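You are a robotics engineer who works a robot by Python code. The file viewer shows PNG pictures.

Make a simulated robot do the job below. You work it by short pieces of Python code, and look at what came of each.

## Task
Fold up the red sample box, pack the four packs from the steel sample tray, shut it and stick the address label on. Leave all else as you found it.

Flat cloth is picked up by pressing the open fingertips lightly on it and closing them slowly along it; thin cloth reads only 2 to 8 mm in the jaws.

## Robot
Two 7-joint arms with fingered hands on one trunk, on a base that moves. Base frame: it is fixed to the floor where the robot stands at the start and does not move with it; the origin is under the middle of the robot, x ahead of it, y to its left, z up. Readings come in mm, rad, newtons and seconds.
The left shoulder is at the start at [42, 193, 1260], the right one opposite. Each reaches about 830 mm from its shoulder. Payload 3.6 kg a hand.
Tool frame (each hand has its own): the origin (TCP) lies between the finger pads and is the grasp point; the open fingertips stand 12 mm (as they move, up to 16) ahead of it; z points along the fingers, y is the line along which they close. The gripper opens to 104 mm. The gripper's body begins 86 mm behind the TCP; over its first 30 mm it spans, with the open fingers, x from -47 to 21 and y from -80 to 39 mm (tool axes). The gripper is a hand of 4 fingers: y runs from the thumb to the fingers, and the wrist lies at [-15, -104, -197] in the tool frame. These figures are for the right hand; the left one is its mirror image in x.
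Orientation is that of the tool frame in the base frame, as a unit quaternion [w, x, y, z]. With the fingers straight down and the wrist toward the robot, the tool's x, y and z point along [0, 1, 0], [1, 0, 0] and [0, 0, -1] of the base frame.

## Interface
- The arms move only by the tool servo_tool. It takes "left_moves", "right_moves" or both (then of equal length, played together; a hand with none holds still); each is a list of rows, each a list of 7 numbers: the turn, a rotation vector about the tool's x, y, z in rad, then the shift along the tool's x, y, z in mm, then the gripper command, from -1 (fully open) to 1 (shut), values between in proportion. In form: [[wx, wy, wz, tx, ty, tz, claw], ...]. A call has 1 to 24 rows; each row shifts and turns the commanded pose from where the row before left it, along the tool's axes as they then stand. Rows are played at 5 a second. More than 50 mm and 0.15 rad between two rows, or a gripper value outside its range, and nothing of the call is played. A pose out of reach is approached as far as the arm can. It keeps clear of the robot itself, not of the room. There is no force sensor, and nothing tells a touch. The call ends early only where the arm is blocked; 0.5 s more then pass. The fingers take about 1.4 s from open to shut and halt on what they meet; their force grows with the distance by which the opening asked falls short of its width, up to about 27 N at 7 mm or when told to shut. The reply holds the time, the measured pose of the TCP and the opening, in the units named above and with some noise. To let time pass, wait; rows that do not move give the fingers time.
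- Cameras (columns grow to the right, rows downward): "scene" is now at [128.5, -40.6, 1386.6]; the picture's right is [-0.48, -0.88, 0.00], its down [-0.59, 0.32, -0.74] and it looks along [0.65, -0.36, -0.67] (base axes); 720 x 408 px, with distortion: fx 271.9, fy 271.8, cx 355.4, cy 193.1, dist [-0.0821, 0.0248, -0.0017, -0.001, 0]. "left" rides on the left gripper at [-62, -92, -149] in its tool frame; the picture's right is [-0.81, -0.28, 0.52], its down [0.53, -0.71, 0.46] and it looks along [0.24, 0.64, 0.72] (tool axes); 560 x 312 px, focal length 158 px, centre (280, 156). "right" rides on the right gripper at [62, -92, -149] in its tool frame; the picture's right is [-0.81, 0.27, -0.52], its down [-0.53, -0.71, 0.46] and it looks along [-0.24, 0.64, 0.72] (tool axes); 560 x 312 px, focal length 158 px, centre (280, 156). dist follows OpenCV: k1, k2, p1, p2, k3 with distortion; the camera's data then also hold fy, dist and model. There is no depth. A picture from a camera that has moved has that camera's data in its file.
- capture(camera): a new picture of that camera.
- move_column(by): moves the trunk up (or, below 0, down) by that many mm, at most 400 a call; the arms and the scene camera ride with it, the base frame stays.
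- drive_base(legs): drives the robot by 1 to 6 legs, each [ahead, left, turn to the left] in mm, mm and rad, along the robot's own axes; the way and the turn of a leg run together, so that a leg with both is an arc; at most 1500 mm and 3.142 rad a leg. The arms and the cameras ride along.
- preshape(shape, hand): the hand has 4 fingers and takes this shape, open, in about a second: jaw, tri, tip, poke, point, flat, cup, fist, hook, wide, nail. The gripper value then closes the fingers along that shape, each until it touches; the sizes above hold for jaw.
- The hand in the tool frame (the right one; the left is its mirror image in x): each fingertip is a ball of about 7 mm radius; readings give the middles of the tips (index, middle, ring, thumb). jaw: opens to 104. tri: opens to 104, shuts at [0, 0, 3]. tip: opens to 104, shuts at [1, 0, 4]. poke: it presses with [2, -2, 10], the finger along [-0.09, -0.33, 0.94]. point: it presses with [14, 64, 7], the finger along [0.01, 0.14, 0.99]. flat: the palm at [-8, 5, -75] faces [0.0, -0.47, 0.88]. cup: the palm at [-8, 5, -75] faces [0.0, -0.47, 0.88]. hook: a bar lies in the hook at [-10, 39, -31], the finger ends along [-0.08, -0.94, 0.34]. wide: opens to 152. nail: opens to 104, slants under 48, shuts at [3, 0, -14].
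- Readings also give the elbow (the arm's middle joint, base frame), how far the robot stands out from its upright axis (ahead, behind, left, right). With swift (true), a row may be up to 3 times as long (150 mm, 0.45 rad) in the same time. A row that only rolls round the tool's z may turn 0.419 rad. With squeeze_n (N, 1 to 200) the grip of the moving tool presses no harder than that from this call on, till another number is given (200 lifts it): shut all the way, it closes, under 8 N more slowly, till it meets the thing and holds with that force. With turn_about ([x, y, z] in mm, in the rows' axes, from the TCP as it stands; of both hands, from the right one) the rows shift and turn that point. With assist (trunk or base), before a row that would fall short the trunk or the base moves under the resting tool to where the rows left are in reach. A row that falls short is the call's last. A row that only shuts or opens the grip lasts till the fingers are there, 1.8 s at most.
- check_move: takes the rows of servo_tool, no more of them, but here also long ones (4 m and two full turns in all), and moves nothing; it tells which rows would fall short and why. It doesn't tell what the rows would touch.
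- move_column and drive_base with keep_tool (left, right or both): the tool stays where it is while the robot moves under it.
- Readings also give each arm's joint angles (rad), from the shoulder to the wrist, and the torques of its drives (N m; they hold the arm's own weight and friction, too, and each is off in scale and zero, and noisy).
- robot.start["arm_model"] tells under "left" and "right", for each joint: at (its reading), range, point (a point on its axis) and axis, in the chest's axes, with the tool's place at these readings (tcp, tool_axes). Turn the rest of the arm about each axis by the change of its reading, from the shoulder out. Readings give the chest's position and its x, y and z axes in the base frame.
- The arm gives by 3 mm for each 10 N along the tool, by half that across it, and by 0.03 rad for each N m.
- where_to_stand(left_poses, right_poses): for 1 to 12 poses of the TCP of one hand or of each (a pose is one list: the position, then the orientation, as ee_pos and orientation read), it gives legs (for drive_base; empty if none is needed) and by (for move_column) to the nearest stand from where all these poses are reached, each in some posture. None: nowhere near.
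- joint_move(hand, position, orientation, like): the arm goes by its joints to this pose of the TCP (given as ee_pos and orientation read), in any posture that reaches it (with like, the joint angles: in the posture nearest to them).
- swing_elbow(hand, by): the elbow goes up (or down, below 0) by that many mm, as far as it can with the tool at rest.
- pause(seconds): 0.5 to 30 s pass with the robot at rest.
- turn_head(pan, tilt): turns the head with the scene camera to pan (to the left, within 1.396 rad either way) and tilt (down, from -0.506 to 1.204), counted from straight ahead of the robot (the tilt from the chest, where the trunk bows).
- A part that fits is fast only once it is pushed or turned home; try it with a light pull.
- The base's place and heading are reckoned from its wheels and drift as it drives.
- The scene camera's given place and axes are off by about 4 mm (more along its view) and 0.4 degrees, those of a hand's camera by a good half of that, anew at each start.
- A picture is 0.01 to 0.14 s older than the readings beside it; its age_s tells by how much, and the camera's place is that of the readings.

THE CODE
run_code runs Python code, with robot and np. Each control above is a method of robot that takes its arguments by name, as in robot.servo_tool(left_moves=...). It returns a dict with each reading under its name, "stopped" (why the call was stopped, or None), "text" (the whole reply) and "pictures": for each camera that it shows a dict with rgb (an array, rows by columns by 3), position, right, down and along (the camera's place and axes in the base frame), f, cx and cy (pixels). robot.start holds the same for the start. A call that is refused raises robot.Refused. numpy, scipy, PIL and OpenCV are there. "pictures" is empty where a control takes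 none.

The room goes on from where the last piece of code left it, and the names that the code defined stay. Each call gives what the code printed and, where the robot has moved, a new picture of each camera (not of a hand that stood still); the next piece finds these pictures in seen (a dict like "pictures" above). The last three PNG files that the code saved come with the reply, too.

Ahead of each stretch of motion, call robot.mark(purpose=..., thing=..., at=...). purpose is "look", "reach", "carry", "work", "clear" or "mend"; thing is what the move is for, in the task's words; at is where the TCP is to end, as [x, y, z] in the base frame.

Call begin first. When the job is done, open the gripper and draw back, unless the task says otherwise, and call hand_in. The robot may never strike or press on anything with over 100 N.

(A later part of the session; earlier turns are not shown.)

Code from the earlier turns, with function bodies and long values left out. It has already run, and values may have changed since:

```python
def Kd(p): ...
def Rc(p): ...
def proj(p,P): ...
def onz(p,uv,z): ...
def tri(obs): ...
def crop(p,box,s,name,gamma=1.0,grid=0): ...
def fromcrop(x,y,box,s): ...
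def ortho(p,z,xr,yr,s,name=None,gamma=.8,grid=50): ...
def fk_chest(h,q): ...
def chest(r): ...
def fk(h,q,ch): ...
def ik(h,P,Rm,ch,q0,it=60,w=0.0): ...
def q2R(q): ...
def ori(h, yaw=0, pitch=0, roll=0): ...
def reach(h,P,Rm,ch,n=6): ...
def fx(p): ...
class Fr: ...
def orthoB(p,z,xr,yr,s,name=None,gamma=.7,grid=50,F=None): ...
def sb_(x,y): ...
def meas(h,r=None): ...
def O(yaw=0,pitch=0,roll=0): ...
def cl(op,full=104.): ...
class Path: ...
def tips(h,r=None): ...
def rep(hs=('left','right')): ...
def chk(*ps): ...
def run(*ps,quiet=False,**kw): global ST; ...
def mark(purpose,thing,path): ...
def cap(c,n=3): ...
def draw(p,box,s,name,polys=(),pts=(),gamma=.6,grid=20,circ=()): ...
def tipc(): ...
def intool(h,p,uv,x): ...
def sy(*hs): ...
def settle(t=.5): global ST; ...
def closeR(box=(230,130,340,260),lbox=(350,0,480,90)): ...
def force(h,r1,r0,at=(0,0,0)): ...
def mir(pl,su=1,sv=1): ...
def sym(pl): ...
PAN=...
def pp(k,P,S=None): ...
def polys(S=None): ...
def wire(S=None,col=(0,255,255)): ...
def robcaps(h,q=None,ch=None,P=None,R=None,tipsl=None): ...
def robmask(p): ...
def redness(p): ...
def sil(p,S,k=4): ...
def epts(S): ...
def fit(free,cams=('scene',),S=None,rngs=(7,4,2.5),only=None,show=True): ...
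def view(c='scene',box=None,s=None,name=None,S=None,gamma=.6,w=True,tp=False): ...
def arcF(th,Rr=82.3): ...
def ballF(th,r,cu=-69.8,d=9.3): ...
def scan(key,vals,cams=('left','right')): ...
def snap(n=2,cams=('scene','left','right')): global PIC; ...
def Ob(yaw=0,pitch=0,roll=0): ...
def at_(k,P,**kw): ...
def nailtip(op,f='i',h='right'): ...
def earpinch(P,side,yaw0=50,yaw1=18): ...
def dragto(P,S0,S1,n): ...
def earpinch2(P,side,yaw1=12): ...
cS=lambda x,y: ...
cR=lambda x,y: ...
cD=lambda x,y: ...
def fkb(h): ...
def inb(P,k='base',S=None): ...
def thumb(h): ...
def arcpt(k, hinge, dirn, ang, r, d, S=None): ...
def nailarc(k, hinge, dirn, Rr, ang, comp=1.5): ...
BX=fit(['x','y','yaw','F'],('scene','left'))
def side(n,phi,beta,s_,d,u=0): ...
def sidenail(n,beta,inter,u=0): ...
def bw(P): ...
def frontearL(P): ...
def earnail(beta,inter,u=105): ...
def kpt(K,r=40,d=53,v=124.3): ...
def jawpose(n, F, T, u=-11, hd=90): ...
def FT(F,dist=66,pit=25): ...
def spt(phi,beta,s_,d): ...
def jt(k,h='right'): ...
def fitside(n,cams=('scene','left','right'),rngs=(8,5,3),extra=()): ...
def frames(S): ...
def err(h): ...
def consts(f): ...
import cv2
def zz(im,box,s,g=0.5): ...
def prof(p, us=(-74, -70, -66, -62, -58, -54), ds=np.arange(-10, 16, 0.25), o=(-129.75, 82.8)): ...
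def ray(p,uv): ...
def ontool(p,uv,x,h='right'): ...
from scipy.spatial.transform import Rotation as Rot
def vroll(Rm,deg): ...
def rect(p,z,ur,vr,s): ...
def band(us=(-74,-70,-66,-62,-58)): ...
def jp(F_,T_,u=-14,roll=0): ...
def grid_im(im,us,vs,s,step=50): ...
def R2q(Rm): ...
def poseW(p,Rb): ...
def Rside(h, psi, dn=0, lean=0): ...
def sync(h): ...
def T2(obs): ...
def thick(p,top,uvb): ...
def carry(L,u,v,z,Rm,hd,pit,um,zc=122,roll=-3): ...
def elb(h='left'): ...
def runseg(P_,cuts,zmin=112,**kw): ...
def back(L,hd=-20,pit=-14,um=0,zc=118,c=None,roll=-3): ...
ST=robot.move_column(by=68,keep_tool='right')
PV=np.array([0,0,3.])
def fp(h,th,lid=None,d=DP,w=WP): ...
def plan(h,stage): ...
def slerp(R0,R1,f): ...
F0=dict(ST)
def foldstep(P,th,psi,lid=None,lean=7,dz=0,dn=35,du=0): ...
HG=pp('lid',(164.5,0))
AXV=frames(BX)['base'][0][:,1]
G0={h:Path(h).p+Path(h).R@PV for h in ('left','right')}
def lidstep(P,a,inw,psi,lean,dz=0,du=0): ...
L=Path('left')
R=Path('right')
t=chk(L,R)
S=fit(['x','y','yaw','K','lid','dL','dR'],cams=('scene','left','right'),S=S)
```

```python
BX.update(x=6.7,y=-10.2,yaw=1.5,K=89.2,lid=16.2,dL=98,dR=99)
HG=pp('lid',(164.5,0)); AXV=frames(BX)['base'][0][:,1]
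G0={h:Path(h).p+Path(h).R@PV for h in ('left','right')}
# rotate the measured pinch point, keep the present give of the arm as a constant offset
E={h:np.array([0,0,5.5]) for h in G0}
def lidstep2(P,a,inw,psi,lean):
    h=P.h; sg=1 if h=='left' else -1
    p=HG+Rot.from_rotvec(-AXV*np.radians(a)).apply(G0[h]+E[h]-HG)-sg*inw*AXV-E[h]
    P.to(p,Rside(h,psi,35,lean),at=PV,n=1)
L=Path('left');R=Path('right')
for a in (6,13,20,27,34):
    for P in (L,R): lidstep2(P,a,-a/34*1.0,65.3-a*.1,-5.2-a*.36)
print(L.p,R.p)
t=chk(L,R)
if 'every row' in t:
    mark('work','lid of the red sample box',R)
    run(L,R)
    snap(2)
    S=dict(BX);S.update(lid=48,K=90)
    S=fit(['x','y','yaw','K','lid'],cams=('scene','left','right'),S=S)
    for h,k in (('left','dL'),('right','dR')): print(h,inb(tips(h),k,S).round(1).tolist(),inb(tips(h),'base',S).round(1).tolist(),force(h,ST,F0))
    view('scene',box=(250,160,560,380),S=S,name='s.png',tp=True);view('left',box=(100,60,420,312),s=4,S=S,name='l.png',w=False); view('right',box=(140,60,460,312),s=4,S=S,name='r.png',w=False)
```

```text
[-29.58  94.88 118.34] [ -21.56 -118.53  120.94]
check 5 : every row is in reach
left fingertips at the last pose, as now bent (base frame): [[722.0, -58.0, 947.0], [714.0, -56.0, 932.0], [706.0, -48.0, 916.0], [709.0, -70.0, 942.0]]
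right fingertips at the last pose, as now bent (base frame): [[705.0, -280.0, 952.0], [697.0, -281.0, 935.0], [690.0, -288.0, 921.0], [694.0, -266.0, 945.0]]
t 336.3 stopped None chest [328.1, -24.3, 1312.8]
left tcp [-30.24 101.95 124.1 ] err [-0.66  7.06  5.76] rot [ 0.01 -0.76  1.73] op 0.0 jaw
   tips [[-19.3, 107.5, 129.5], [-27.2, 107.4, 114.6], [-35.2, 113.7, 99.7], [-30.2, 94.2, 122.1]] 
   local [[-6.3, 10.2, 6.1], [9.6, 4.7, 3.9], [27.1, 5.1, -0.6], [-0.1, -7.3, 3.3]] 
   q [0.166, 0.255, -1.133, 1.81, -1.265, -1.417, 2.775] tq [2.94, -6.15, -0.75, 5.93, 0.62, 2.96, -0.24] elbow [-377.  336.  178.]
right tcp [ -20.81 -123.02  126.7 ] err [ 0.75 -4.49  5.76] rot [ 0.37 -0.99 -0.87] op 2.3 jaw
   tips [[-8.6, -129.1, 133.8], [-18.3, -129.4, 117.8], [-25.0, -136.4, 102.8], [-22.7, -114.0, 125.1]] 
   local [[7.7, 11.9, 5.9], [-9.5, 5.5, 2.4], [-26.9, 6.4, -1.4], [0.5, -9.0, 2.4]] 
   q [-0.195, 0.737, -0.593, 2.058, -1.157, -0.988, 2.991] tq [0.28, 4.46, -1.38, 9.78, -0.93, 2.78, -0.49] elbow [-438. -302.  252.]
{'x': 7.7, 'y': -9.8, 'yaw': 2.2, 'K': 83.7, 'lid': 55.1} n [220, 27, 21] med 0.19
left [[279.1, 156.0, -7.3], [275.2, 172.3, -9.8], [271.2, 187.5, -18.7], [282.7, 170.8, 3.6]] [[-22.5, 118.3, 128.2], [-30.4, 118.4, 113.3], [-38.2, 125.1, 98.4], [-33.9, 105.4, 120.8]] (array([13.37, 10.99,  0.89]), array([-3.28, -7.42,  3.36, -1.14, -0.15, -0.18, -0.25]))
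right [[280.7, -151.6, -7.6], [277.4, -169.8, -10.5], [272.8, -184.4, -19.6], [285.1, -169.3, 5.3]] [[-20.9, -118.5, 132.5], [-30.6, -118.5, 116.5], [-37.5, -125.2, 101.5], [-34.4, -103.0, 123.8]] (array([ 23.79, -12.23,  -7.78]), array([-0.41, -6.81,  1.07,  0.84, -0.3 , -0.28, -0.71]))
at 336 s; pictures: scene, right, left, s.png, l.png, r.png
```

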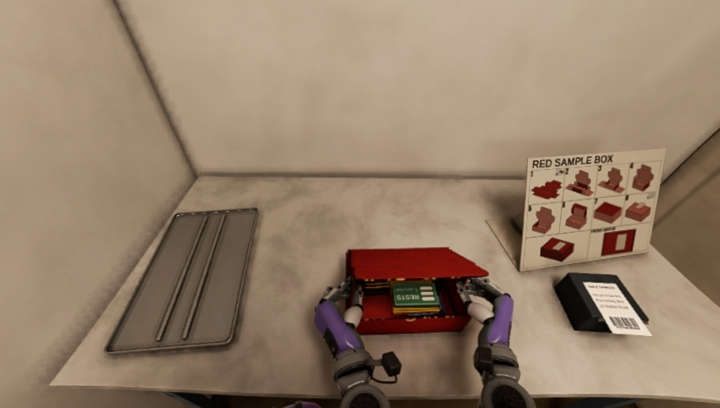

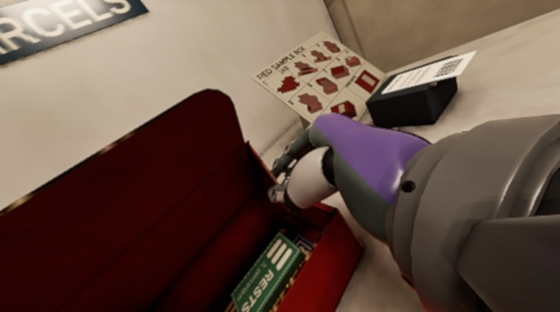

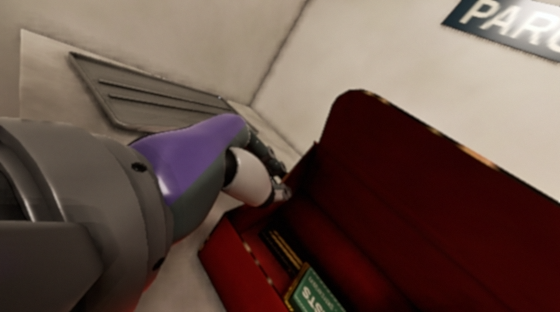

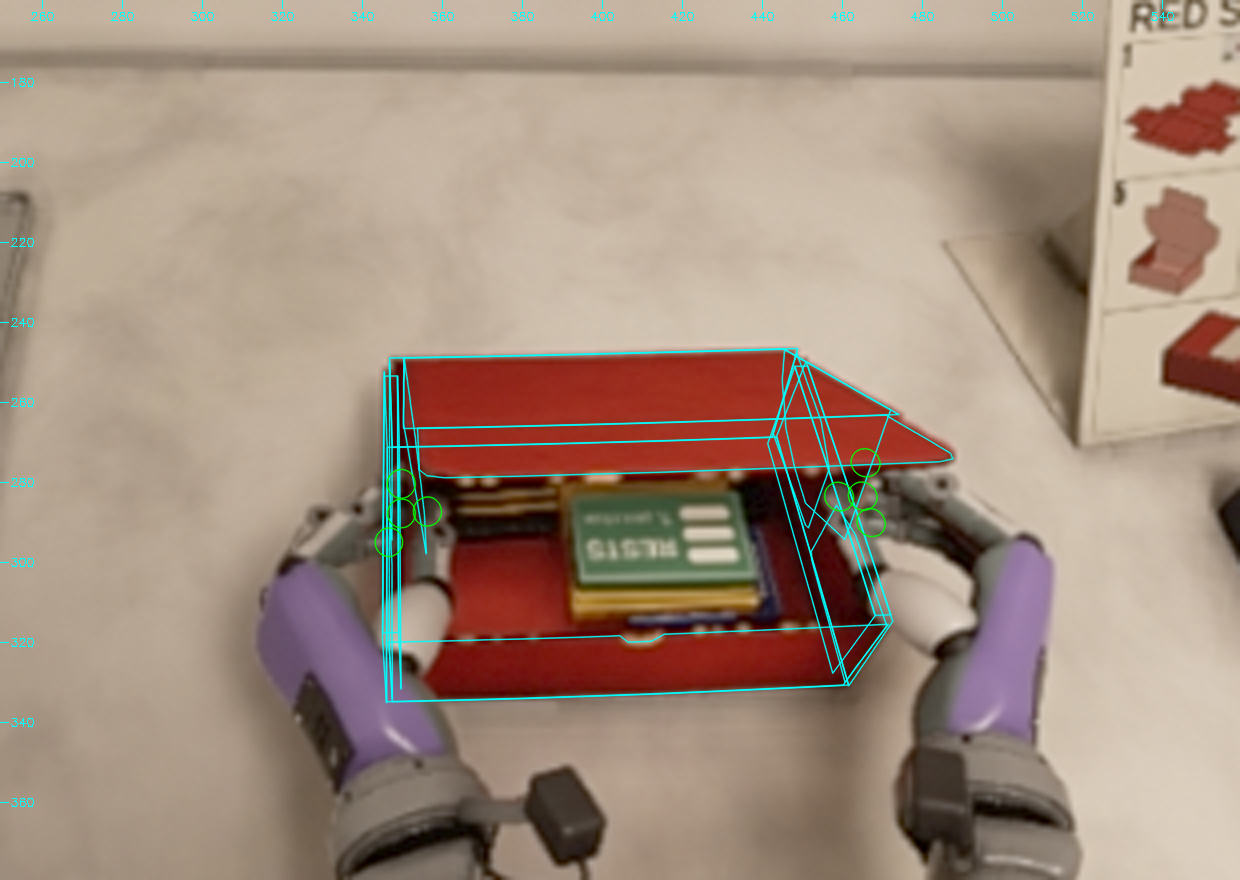

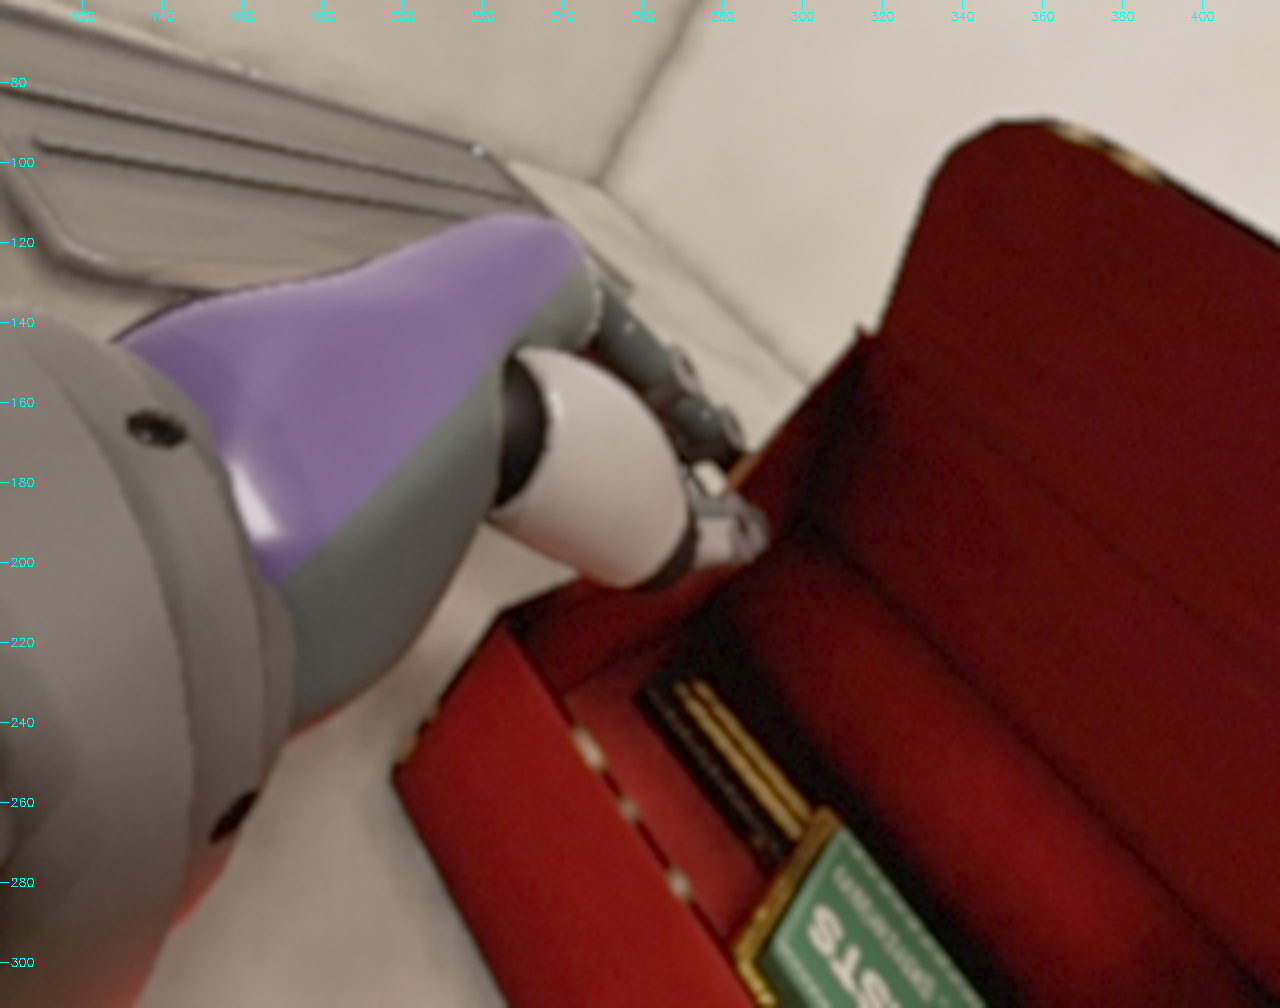

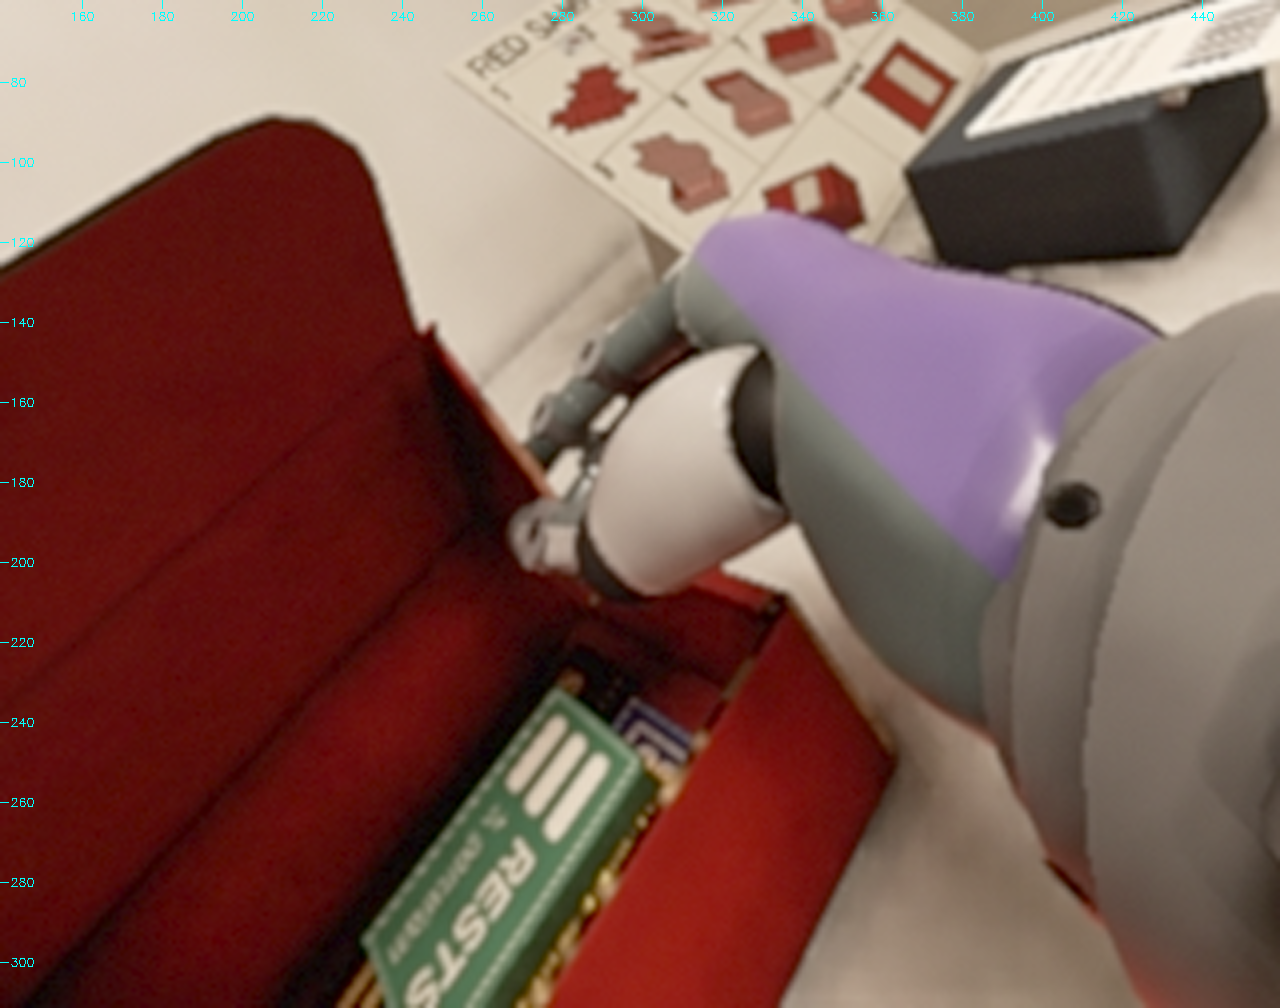

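```python
BX.update(x=7.7,y=-9.8,yaw=2.2,K=83.7,lid=55.1,dL=90,dR=90)
def spheres(h,p,Rm,c):
    o=(1-c)/2*104; yk=45+.24*(o-24); sp=[]
    for x,zt,xk in ((6,4,8),(-11,4,-11),(-28,0,-30)):
        a=np.array([x,o/2+7,zt]); b=np.array([xk,yk,-30.]); d=np.array([xk,25,-75.])
        sp+=[(*a,7),(*(a+b)/2,8),(*b,10),(*(b+d)/2,12),(*d,14)]
    a=np.array([0,-o/2-8,2.]); b=np.array([0,-o*.3-28,-28.])
    sp+=[(*a,7),(*(a+b)/2,8),(*b,12),(0,-42,-60,20),(-12,-10,-100,32),(-12,-45,-125,35),(-15,-70,-155,38),(-15,-104,-197,55),(62,-92,-149,20)]
    sp=np.array(sp,float)
    if h=='left': sp[:,0]*=-1
    return sp[:,:3]@Rm.T+p,sp[:,3]
from matplotlib.path import Path as MP
def cloud(S,keys):
    out={}
    for k in keys:
        pl=np.array(PAN[k][3],float); g=np.array(np.meshgrid(np.arange(pl[:,0].min(),pl[:,0].max()+1,3),np.arange(pl[:,1].min(),pl[:,1].max()+1,3))).reshape(2,-1).T
        g=g[MP(pl).contains_points(g)]; e=np.concatenate([np.linspace(pl[i],pl[(i+1)%len(pl)],40) for i in range(len(pl))])
        out[k]=pp(k,np.r_[g,e],S)
    return out
from scipy.spatial import cKDTree
def clear(P,S=None,keys=('F','K','lid','tuck','dL','dR','sL','sR','bL','bR'),other=None):
    C={k:cKDTree(v) for k,v in cloud(S or BX,keys).items()}
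    for i,(p,Rm,c) in enumerate(P.k):
        X,r=spheres(P.h,p,Rm,c); d={k:C[k].query(X)[0]-r for k in C}; k=min(d,key=lambda k:d[k].min())
        s=''
        if other is not None:
            q=other.k[min(i,len(other.k)-1)] if other.k else (other.p,other.R,other.c)
            Y,r2=spheres(other.h,*q); s=' other %.0f'%(np.linalg.norm(X[:,None]-Y[None],axis=2)-r[:,None]-r2[None]).min()
        print(i,p.round(),'op %.0f'%((1-c)*52),k,'%.0f'%d[k].min(),'sph',d[k].argmin(),s)
print(Ob(0,20,0).round(2))
```

```text
Traceback (most recent call last):
  File "code185", line 12, in <module>
    from matplotlib.path import Path as MP
ModuleNotFoundError: No module named 'matplotlib'
at 336 s; pictures: none, as the robot has not moved
```

```python
def cloud(S,keys):
    out={}
    for k in keys:
        pl=np.array(PAN[k][3],float); g=np.array(np.meshgrid(np.arange(pl[:,0].min(),pl[:,0].max()+1,3),np.arange(pl[:,1].min(),pl[:,1].max()+1,3))).reshape(2,-1).T
        c32=pl.astype(np.float32); g=g[[cv2.pointPolygonTest(c32,(float(a),float(b)),False)>=0 for a,b in g]]
        e=np.concatenate([np.linspace(pl[i],pl[(i+1)%len(pl)],40) for i in range(len(pl))])
        out[k]=pp(k,np.r_[g,e],S)
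    return out
from scipy.spatial import cKDTree
def clear(P,S=None,keys=('F','K','lid','tuck','dL','dR','sL','sR','bL','bR'),other=None):
    C={k:cKDTree(v) for k,v in cloud(S or BX,keys).items()}
    for i,(p,Rm,c) in enumerate(P.k):
        X,r=spheres(P.h,p,Rm,c); d={k:C[k].query(X)[0]-r for k in C}; k=min(d,key=lambda k:d[k].min())
        s=''
        if other is not None:
            q=other.k[min(i,len(other.k)-1)] if other.k else (other.p,other.R,other.c)
            Y,r2=spheres(other.h,*q); s=' other %.0f'%(np.linalg.norm(X[:,None]-Y[None],axis=2)-r[:,None]-r2[None]).min()
        print(i,p.round(),'op %.0f'%((1-c)*52),k,'%.0f'%d[k].min(),'sph',d[k].argmin(),s)
print(Ob(0,20,0).round(2))
def Rp(p): # fingers down, tips pitched ahead by p degrees
    a=np.radians(p); y=np.array([np.cos(a),0,np.sin(a)]); z=np.array([np.sin(a),0,-np.cos(a)])
    return Rot.from_euler('z',BX['yaw'],degrees=True).as_matrix()@np.c_[np.cross(y,z),y,z]
VT=8.
def Sst(al,tau,K=None):
    S=dict(BX); S['K']=BX['K'] if K is None else K; S['lid']=180-al-S['K']; S['tuck']=tau; return S
def thumbpt(al,tau,r,K=None,off=7.8): return pp('tuck',(323+r,VT,-off),Sst(al,tau,K))
def fingpt(al,s,K=None,off=7.8): return pp('lid',(323-s,VT,-off),Sst(al,0,K))
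def TH(op): return np.array([0,-op/2-8,2.7])
print(thumbpt(41.2,0,60),thumbpt(40,70,51),fingpt(40,40))
L=Path('left'); R=Path('right'); Rl=L.R; p0=L.p.copy()
L.to(p0+[0,12,5],c=cl(24),n=1).wait(1)
p1=L.p.copy()
L.to(p1-Rl[:,2]*40+[0,3,0],n=2)
Rg=Rp(0); gs=thumbpt(41.2,0,60,off=22)-Rg@TH(70)
L.to([-78,165,168],slerp(Rl,Rg,.2),cl(30),n=3).to([-62,172,235],slerp(Rl,Rg,.5),cl(42),n=4).to([-35,115,280],slerp(Rl,Rg,.78),cl(58),n=4).to(gs+[2,22,14],slerp(Rl,Rg,.96),cl(70),n=3).to(gs,Rg,n=1).smooth(2,3)
print(np.degrees(Rot.from_matrix(Rl.T@Rg).magnitude()))
clear(L,other=R); t=chk(L)
```

```text
[[-0.04  0.94  0.34]
 [ 1.    0.04  0.01]
 [ 0.    0.34 -0.94]]
[-61.66  -4.46 234.09] [-71.87  -4.85 167.43] [ 11.79  -1.64 166.44]
88.1723720598471
0 [-30. 107. 123.] op 24 dL 8 sph 0  other 92
1 [-30. 107. 123.] op 24 dL 8 sph 0  other 92
2 [-47. 116. 130.] op 24 dL 7 sph 15  other 102
3 [-60. 126. 138.] op 24 dL 19 sph 15  other 115
4 [-68. 138. 147.] op 26 dL 34 sph 15  other 140
5 [-73. 151. 158.] op 28 dL 48 sph 15  other 163
6 [-75. 161. 170.] op 30 dL 60 sph 15  other 178
7 [-73. 166. 185.] op 33 tuck 63 sph 15  other 189
8 [-70. 168. 202.] op 36 tuck 58 sph 15  other 200
9 [-66. 169. 218.] op 39 tuck 53 sph 15  other 209
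10 [-61. 166. 233.] op 42 tuck 48 sph 15  other 216
11 [-55. 157. 246.] op 46 tuck 40 sph 15  other 214
12 [-48. 144. 258.] op 50 tuck 32 sph 15  other 208
13 [-42. 128. 268.] op 54 tuck 27 sph 15  other 201
14 [-34. 108. 273.] op 58 tuck 26 sph 15  other 190
15 [-26.  82. 273.] op 62 tuck 27 sph 15  other 174
16 [-17.  52. 267.] op 66 tuck 26 sph 15  other 155
17 [-12.  23. 259.] op 70 tuck 22 sph 15  other 138
18 [ -9.  -2. 247.] op 70 tuck 16 sph 15  other 123
check 19 : left hand would fall short: row 10, 11, 12, 13, 14, 15 (row 10: joint 4 at its end (1 is at the shoulder); short by 16.0 mm and 0.105 rad; another posture of the arm reaches the last pose; with assist the robot looks for a place from which the rows are in reach)
left fingertips at the last pose, as now bent (base frame): [[729.0, -169.0, 1064.0], [725.0, -152.0, 1066.0], [726.0, -134.0, 1071.0], [712.0, -161.0, 1067.0]]
at 336 s; pictures: scene
```

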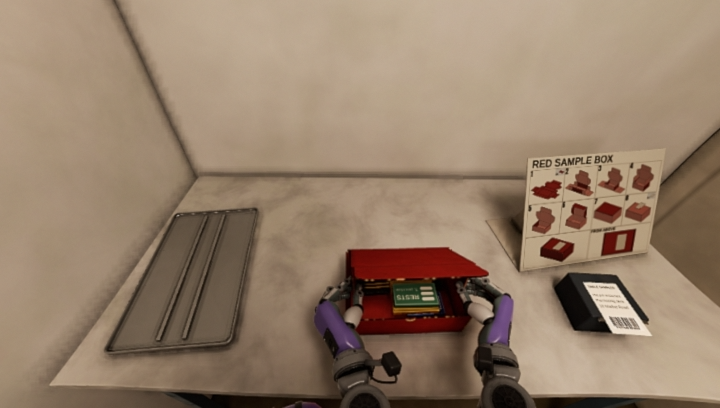

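```python
L=Path('left'); R=Path('right'); Rl=L.R; p0=L.p.copy()
L.to(p0+[0,12,5],c=cl(24),n=1).wait(1)
p1=L.p.copy()
L.to(p1-Rl[:,2]*36+[0,4,0],n=2)
Rg=Rp(0); gs=thumbpt(41.2,0,60,off=20)-Rg@TH(70)
L.to([-55,160,160],slerp(Rl,Rg,.23),cl(30),n=3).to([-15,160,210],slerp(Rl,Rg,.54),cl(42),n=4).to([10,95,250],slerp(Rl,Rg,.77),cl(58),n=3).to(gs+[8,26,6],slerp(Rl,Rg,.93),cl(70),n=2).to(gs,Rg,n=1).smooth(2,3)
clear(L,other=R); print([round(np.linalg.norm(p+Rm@[15,-104,-197]-[-400,284,485])) for p,Rm,c in L.k]); t=chk(L)
```

```text
0 [-30. 107. 123.] op 24 dL 8 sph 0  other 92
1 [-30. 107. 123.] op 24 dL 8 sph 0  other 92
2 [-45. 115. 129.] op 24 dL 5 sph 15  other 102
3 [-54. 125. 136.] op 24 dL 14 sph 15  other 113
4 [-58. 136. 144.] op 26 dL 24 sph 15  other 137
5 [-56. 147. 152.] op 28 dL 32 sph 15  other 156
6 [-52. 155. 162.] op 30 dL 39 sph 15  other 168
7 [-44. 159. 173.] op 33 dL 41 sph 15  other 177
8 [-35. 160. 185.] op 36 dL 41 sph 15  other 184
9 [-25. 159. 198.] op 39 lid 35 sph 15  other 191
10 [-16. 152. 210.] op 42 lid 30 sph 15  other 195
11 [ -7. 137. 223.] op 47 tuck 22 sph 15  other 194
12 [  1. 116. 236.] op 53 tuck 20 sph 15  other 191
13 [  5.  90. 245.] op 58 tuck 26 sph 15  other 186
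14 [  3.  59. 250.] op 64 tuck 26 sph 15  other 165
15 [ -3.  27. 249.] op 70 tuck 20 sph 15  other 142
16 [-11.  -2. 246.] op 70 tuck 14 sph 15  other 121
[408, 408, 393, 380, 353, 328, 306, 289, 277, 270, 271, 280, 296, 318, 343, 371, 399]
check 17 : every row is in reach
left fingertips at the last pose, as now bent (base frame): [[727.0, -169.0, 1063.0], [724.0, -151.0, 1065.0], [725.0, -133.0, 1070.0], [710.0, -160.0, 1066.0]]
at 336 s; pictures: scene
```

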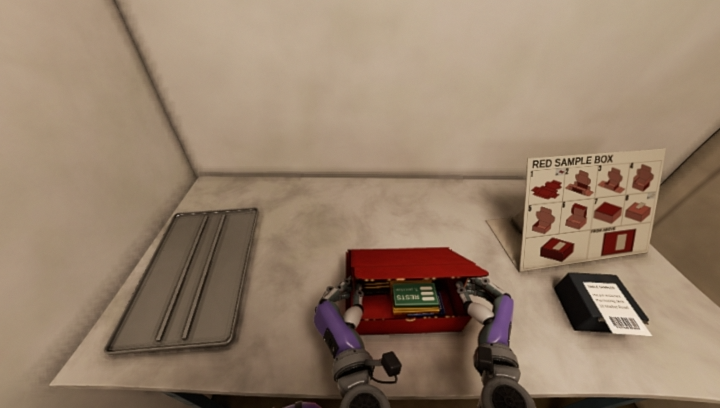

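```python
KL=list(L.k)
L=Path('left'); R=Path('right')
L.to(p0+[0,10,2],n=1); R.by([0,-9,1.5],n=1)
L.to(p0+[0,12,5],c=cl(24),n=1).wait(1); L.k.append(KL[2]); L.k.append(KL[3]); L.p,L.R,L.c=KL[3]
mark('clear','left dust flap',L)
run(L,R)
snap(2)
S=fit(['x','y','yaw','K','lid'],cams=('scene','left','right'))
for h,k in (('right','dR'),): print(h,inb(tips(h),k,S).round(1).tolist(),inb(tips(h),'base',S).round(1).tolist(),force(h,ST,F0))
view('scene',box=(300,210,560,380),S=S,name='s.png',tp=True);view('left',box=(100,60,460,312),s=3.5,S=S,name='l.png',w=False)
```

```text
t 338.1 stopped None chest [328.6, -24.3, 1312.9]
left tcp [-54.66 124.75 138.2 ] err [-0.34 -0.51  2.09] rot [0.24 0.04 0.25] op 23.9 jaw
   tips [[-41.2, 140.4, 144.9], [-45.3, 143.7, 129.5], [-53.9, 149.6, 114.7], [-60.7, 106.0, 134.3]] 
   local [[-5.4, 20.7, 3.9], [10.9, 19.7, 4.3], [28.3, 19.2, -0.4], [0.1, -19.9, 2.7]] 
   q [0.274, 0.421, -1.325, 1.977, -1.155, -1.592, 2.789] tq [5.73, -0.65, 2.33, 6.48, -1.13, 0.06, 0.11] elbow [-351.  387.  197.]
right tcp [ -22.43 -127.43  124.4 ] err [-0.86  0.1   1.96] rot [ 0.24 -0.07  0.05] op 0.0 jaw
   tips [[-16.2, -128.2, 129.6], [-20.5, -130.9, 114.0], [-26.7, -140.9, 100.6], [-24.2, -116.1, 124.4]] 
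   local [[6.1, 4.3, 3.3], [-10.2, 2.5, 3.6], [-26.9, 6.4, -1.4], [2.7, -10.7, 3.1]] 
   q [-0.216, 0.749, -0.565, 2.059, -1.141, -0.953, 2.988] tq [0.64, 6.53, 1.9, 7.08, -0.77, 0.04, -0.13] elbow [-447. -303.  256.]
{'x': 1.3, 'y': -0.2, 'yaw': 4.5, 'K': 83.5, 'lid': 54.5} n [248, 51, 19] med 0.15
right [[282.5, -161.6, -9.7], [275.5, -176.2, -12.1], [271.7, -190.9, -21.6], [284.3, -170.2, 3.0]] [[-27.5, -126.2, 128.3], [-32.1, -128.6, 112.7], [-39.1, -138.1, 99.3], [-34.6, -113.5, 123.1]] (array([ 26.48,   0.04, -10.1 ]), array([ 0.25, -7.46,  0.22,  0.26, -0.26, -0.33, -0.46]))
at 338 s; pictures: scene, right, left, s.png, l.png
```

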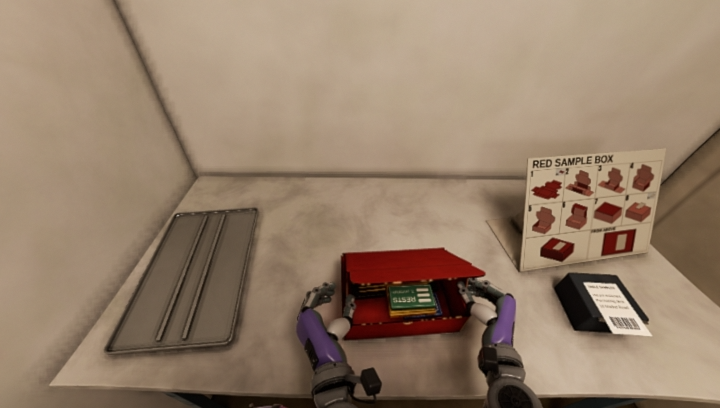

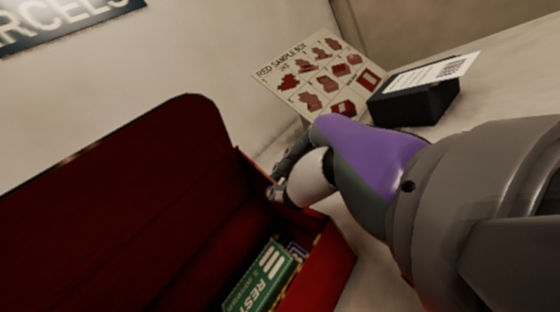

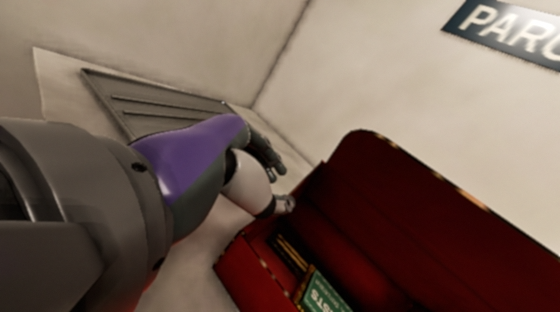

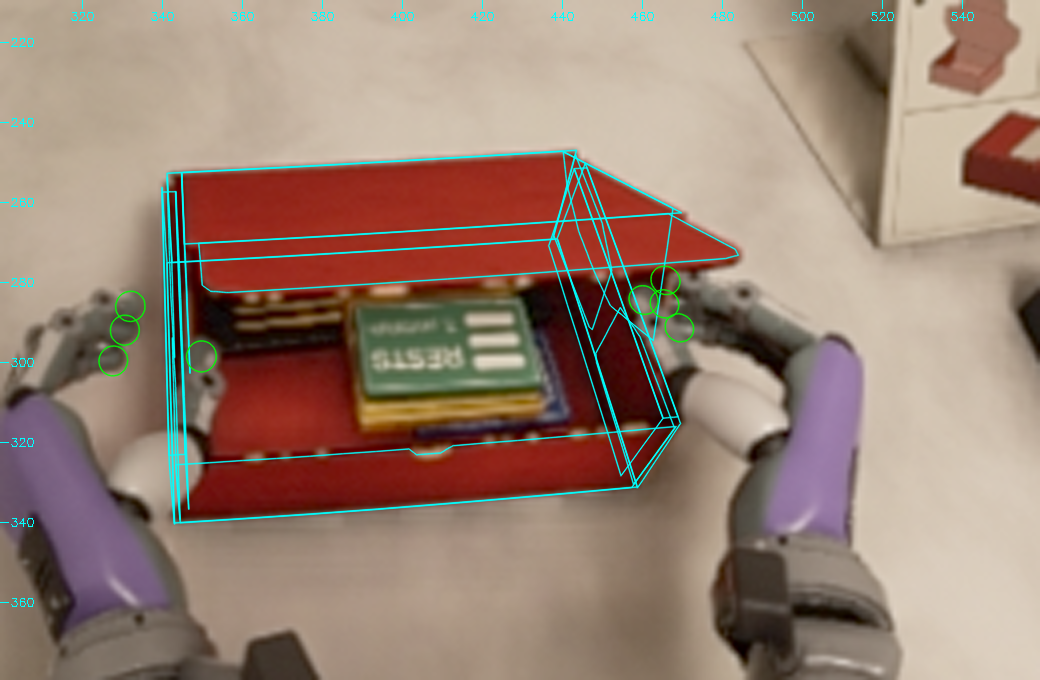

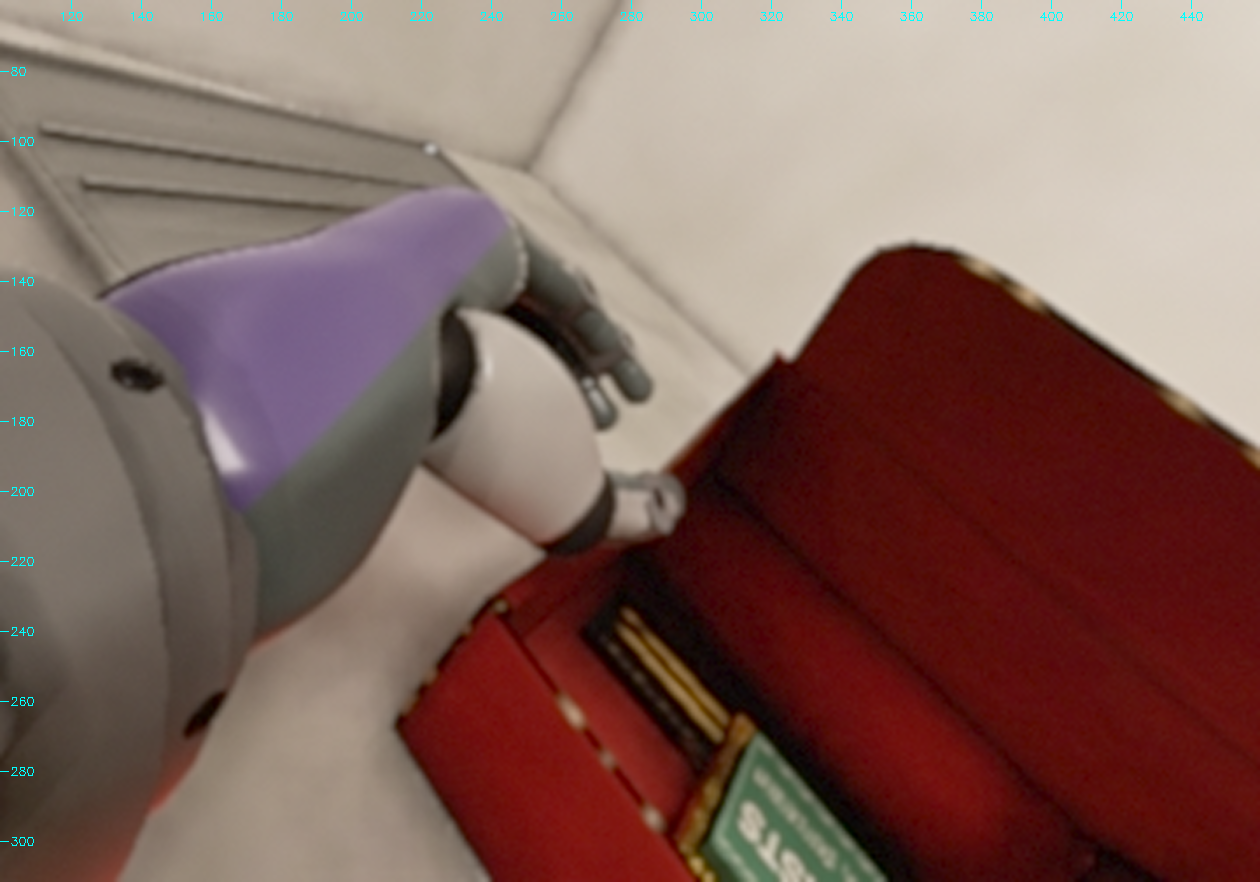

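```python
BX.update(x=1.3,y=-0.2,yaw=4.5,K=83.5,lid=54.5,dL=88,dR=88)
L=Path('left'); R=Path('right'); Rl=L.R
Rg=Rp(0); gs=thumbpt(42,0,60,off=20)-Rg@TH(70)
L.by([-14,12,6],n=1).to([-66,172,162],slerp(Rl,Rg,.23),cl(30),n=3).to([-14,168,208],slerp(Rl,Rg,.54),cl(42),n=4).to([8,98,250],slerp(Rl,Rg,.77),cl(58),n=3).to(gs+[8,26,6],slerp(Rl,Rg,.93),cl(70),n=2).to(gs,Rg,n=1).smooth(2,1)
clear(L,other=R); print([round(np.linalg.norm(p+Rm@[15,-104,-197]-[-400,284,485])) for p,Rm,c in L.k]); t=chk(L)
```

```text
0 [-68. 137. 142.] op 24 dL 19 sph 15  other 137
1 [-68. 149. 149.] op 26 dL 26 sph 15  other 160
2 [-66. 160. 156.] op 28 dL 34 sph 15  other 178
3 [-61. 167. 164.] op 30 dL 40 sph 15  other 188
4 [-52. 170. 174.] op 33 dL 41 sph 15  other 195
5 [-40. 170. 185.] op 36 dL 39 sph 15  other 200
6 [-27. 168. 197.] op 39 lid 33 sph 15  other 205
7 [-16. 160. 209.] op 42 lid 26 sph 15  other 206
8 [ -7. 143. 222.] op 47 lid 21 sph 15  other 203
9 [ -0. 121. 235.] op 53 tuck 23 sph 15  other 198
10 [  2.  94. 246.] op 58 tuck 29 sph 15  other 191
11 [ -0.  65. 251.] op 64 tuck 28 sph 15  other 173
12 [ -7.  35. 251.] op 70 tuck 21 sph 15  other 149
13 [-15.   7. 248.] op 70 tuck 14 sph 15  other 127
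[365, 340, 317, 296, 281, 271, 267, 269, 278, 294, 315, 339, 366, 392]
check 14 : every row is in reach
left fingertips at the last pose, as now bent (base frame): [[735.0, -158.0, 1067.0], [734.0, -141.0, 1067.0], [735.0, -124.0, 1071.0], [695.0, -151.0, 1068.0]]
at 338 s; pictures: scene
```

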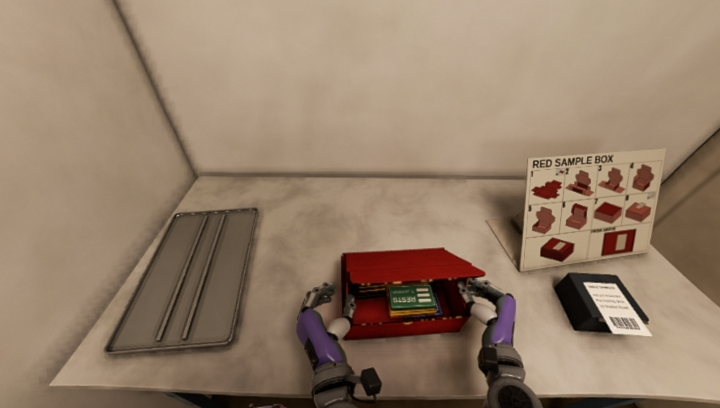

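```python
mark('reach','tuck of the red sample box',L)
run(L)
snap(2)
S=fit(['x','y','yaw','K','lid','tuck'],cams=('scene','left','right'))
print(inb(tips('left'),'tuck',S).round(1).tolist())
view('scene',box=(280,160,560,380),S=S,name='s.png',tp=True);view('left',S=S,name='l.png',tp=True);view('right',S=S,name='r.png',tp=True)
```

```text
t 341.9 stopped None chest [328.9, -24.8, 1314.0]
left tcp [-19.03   7.21 247.4 ] err [-4.21  0.65 -0.63] rot [0.32 0.03 0.33] op 69.2 jaw
   tips [[23.0, 4.8, 243.5], [22.3, 21.8, 243.0], [21.9, 39.1, 247.2], [-61.4, 3.3, 244.4]] 
   local [[-6.0, 41.7, 3.9], [11.0, 42.4, 4.5], [28.3, 43.5, 0.4], [-0.3, -42.5, 3.0]] 
   q [1.264, 0.093, -1.325, 1.943, 0.525, -1.976, 1.543] tq [14.73, -2.79, 4.72, 3.02, -0.6, 0.18, 0.14] elbow [-113.  290.  361.]
{'x': 2.7, 'y': 0.1, 'yaw': 4.3, 'K': 84.5, 'lid': 52.8, 'tuck': 0.9} n [184, 207, 16] med 0.64
[[321.6, 3.1, -70.3], [320.9, 20.1, -70.3], [323.0, 37.4, -74.0], [385.0, 8.0, -14.8]]
at 342 s; pictures: scene, left, s.png, l.png, r.png
```

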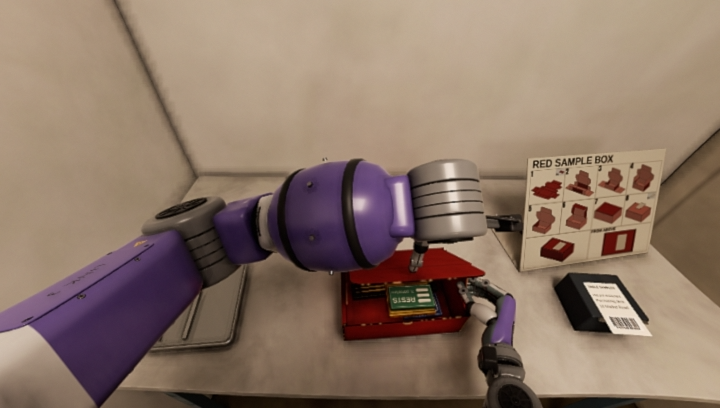

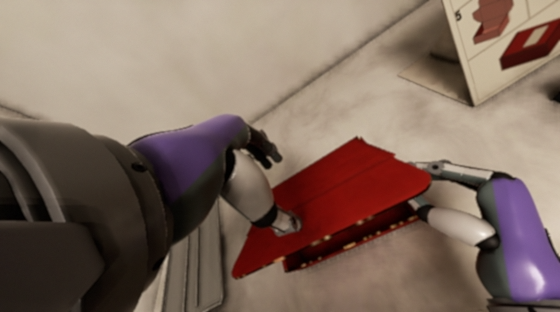

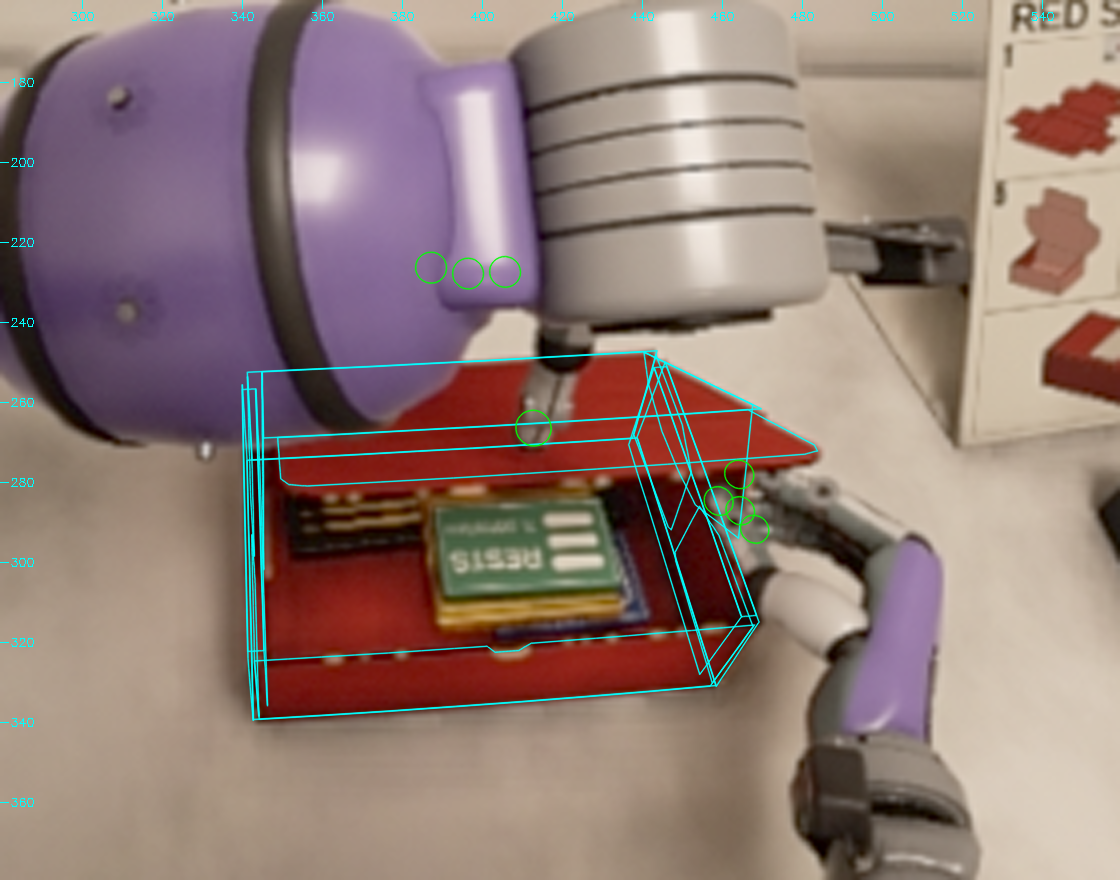

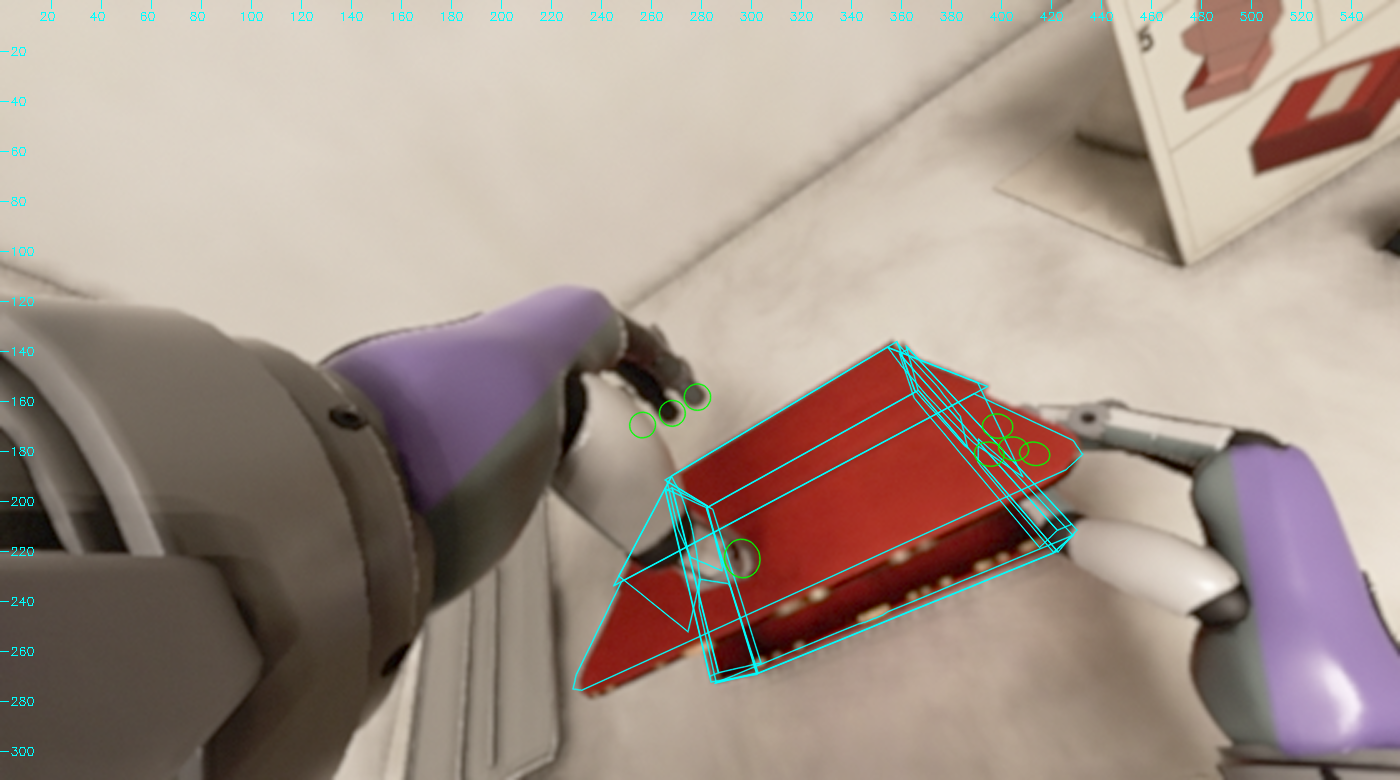

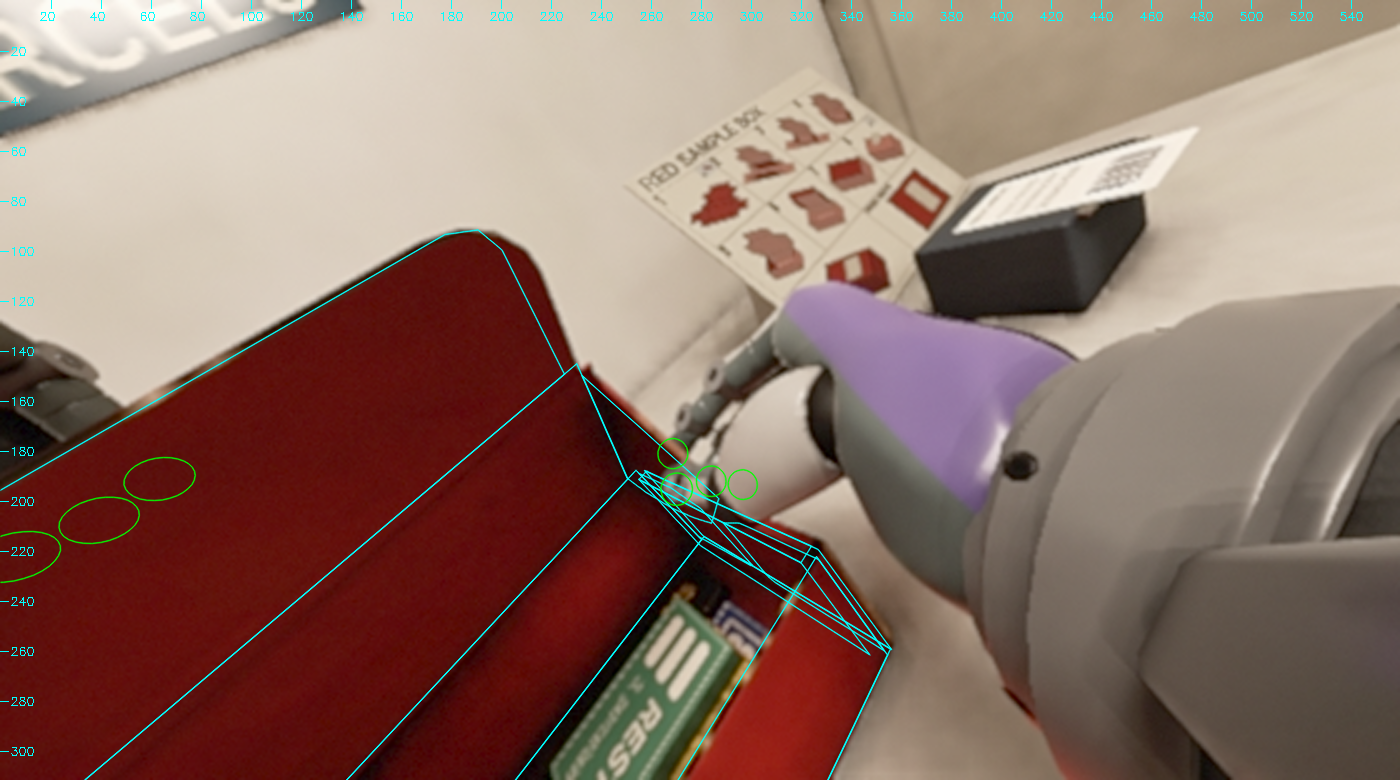

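```python
BX.update(x=1.8,y=-0.2,yaw=4.4,K=83.8,lid=53.9)
print(err('left'))
F1=dict(ST)
EO=np.array([3.,0,0])
L=Path('left')
for tau,r in ((2,59),(12,57.8),(22,56.5),(32,55.2),(42,54)):
    L.to(thumbpt(42.3,tau,r)+EO+[0,0,-tau/42],Rp(0),at=TH(70),n=1)
t=chk(L)
if 'every row' in t:
    mark('work','tuck of the red sample box',L)
    run(L)
    snap(2)
    S=dict(BX);S['tuck']=40
    S=fit(['x','y','yaw','lid','tuck'],cams=('scene','left','right'),S=S)
    print(inb(tips('left'),'tuck',S).round(1).tolist(),force('left',ST,F1),force('right',ST,F1))
    view('scene',box=(280,160,560,380),S=S,name='s.png',tp=True);view('left',S=S,name='l.png',tp=True);view('right',S=S,name='r.png',tp=True)
```

```text
[-4.02  0.71 -0.48]
check 5 : every row is in reach
left fingertips at the last pose, as now bent (base frame): [[738.0, -158.0, 1019.0], [738.0, -141.0, 1020.0], [740.0, -124.0, 1024.0], [653.0, -149.0, 1021.0]]
t 343.3 stopped None chest [328.7, -24.7, 1314.1]
left tcp [-37.25   6.36 203.4 ] err [-3.38  1.51  2.63] rot [0.19 0.59 0.43] op 70.1 jaw
   tips [[4.8, 3.9, 199.1], [4.0, 20.9, 198.5], [3.7, 38.2, 202.7], [-83.0, 2.4, 201.0]] 
   local [[-6.0, 41.7, 3.9], [11.0, 42.4, 4.5], [28.3, 43.5, 0.4], [-0.1, -45.9, 2.9]] 
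   q [1.288, 0.124, -1.496, 1.957, 0.55, -1.876, 1.695] tq [12.03, -0.73, 4.02, 1.96, -0.33, -0.14, 0.11] elbow [-110.  297.  365.]
{'x': 2.8, 'y': -0.0, 'yaw': 5.8, 'lid': 57.2, 'tuck': 28.6} n [133, 91, 64] med 0.34
[[290.8, 3.7, -21.2], [289.7, 20.7, -20.8], [289.0, 38.0, -25.2], [377.1, 11.2, -7.2]] (array([-1.57, -1.32,  5.57]), array([-1.17,  0.44,  0.89,  0.18, -0.02, -0.01,  0.04])) (array([ 1.11,  1.57, -5.36]), array([ 0.2 ,  0.31, -0.21,  0.07,  0.13,  0.01,  0.14]))
at 343 s; pictures: scene, left, s.png, l.png, r.png
```

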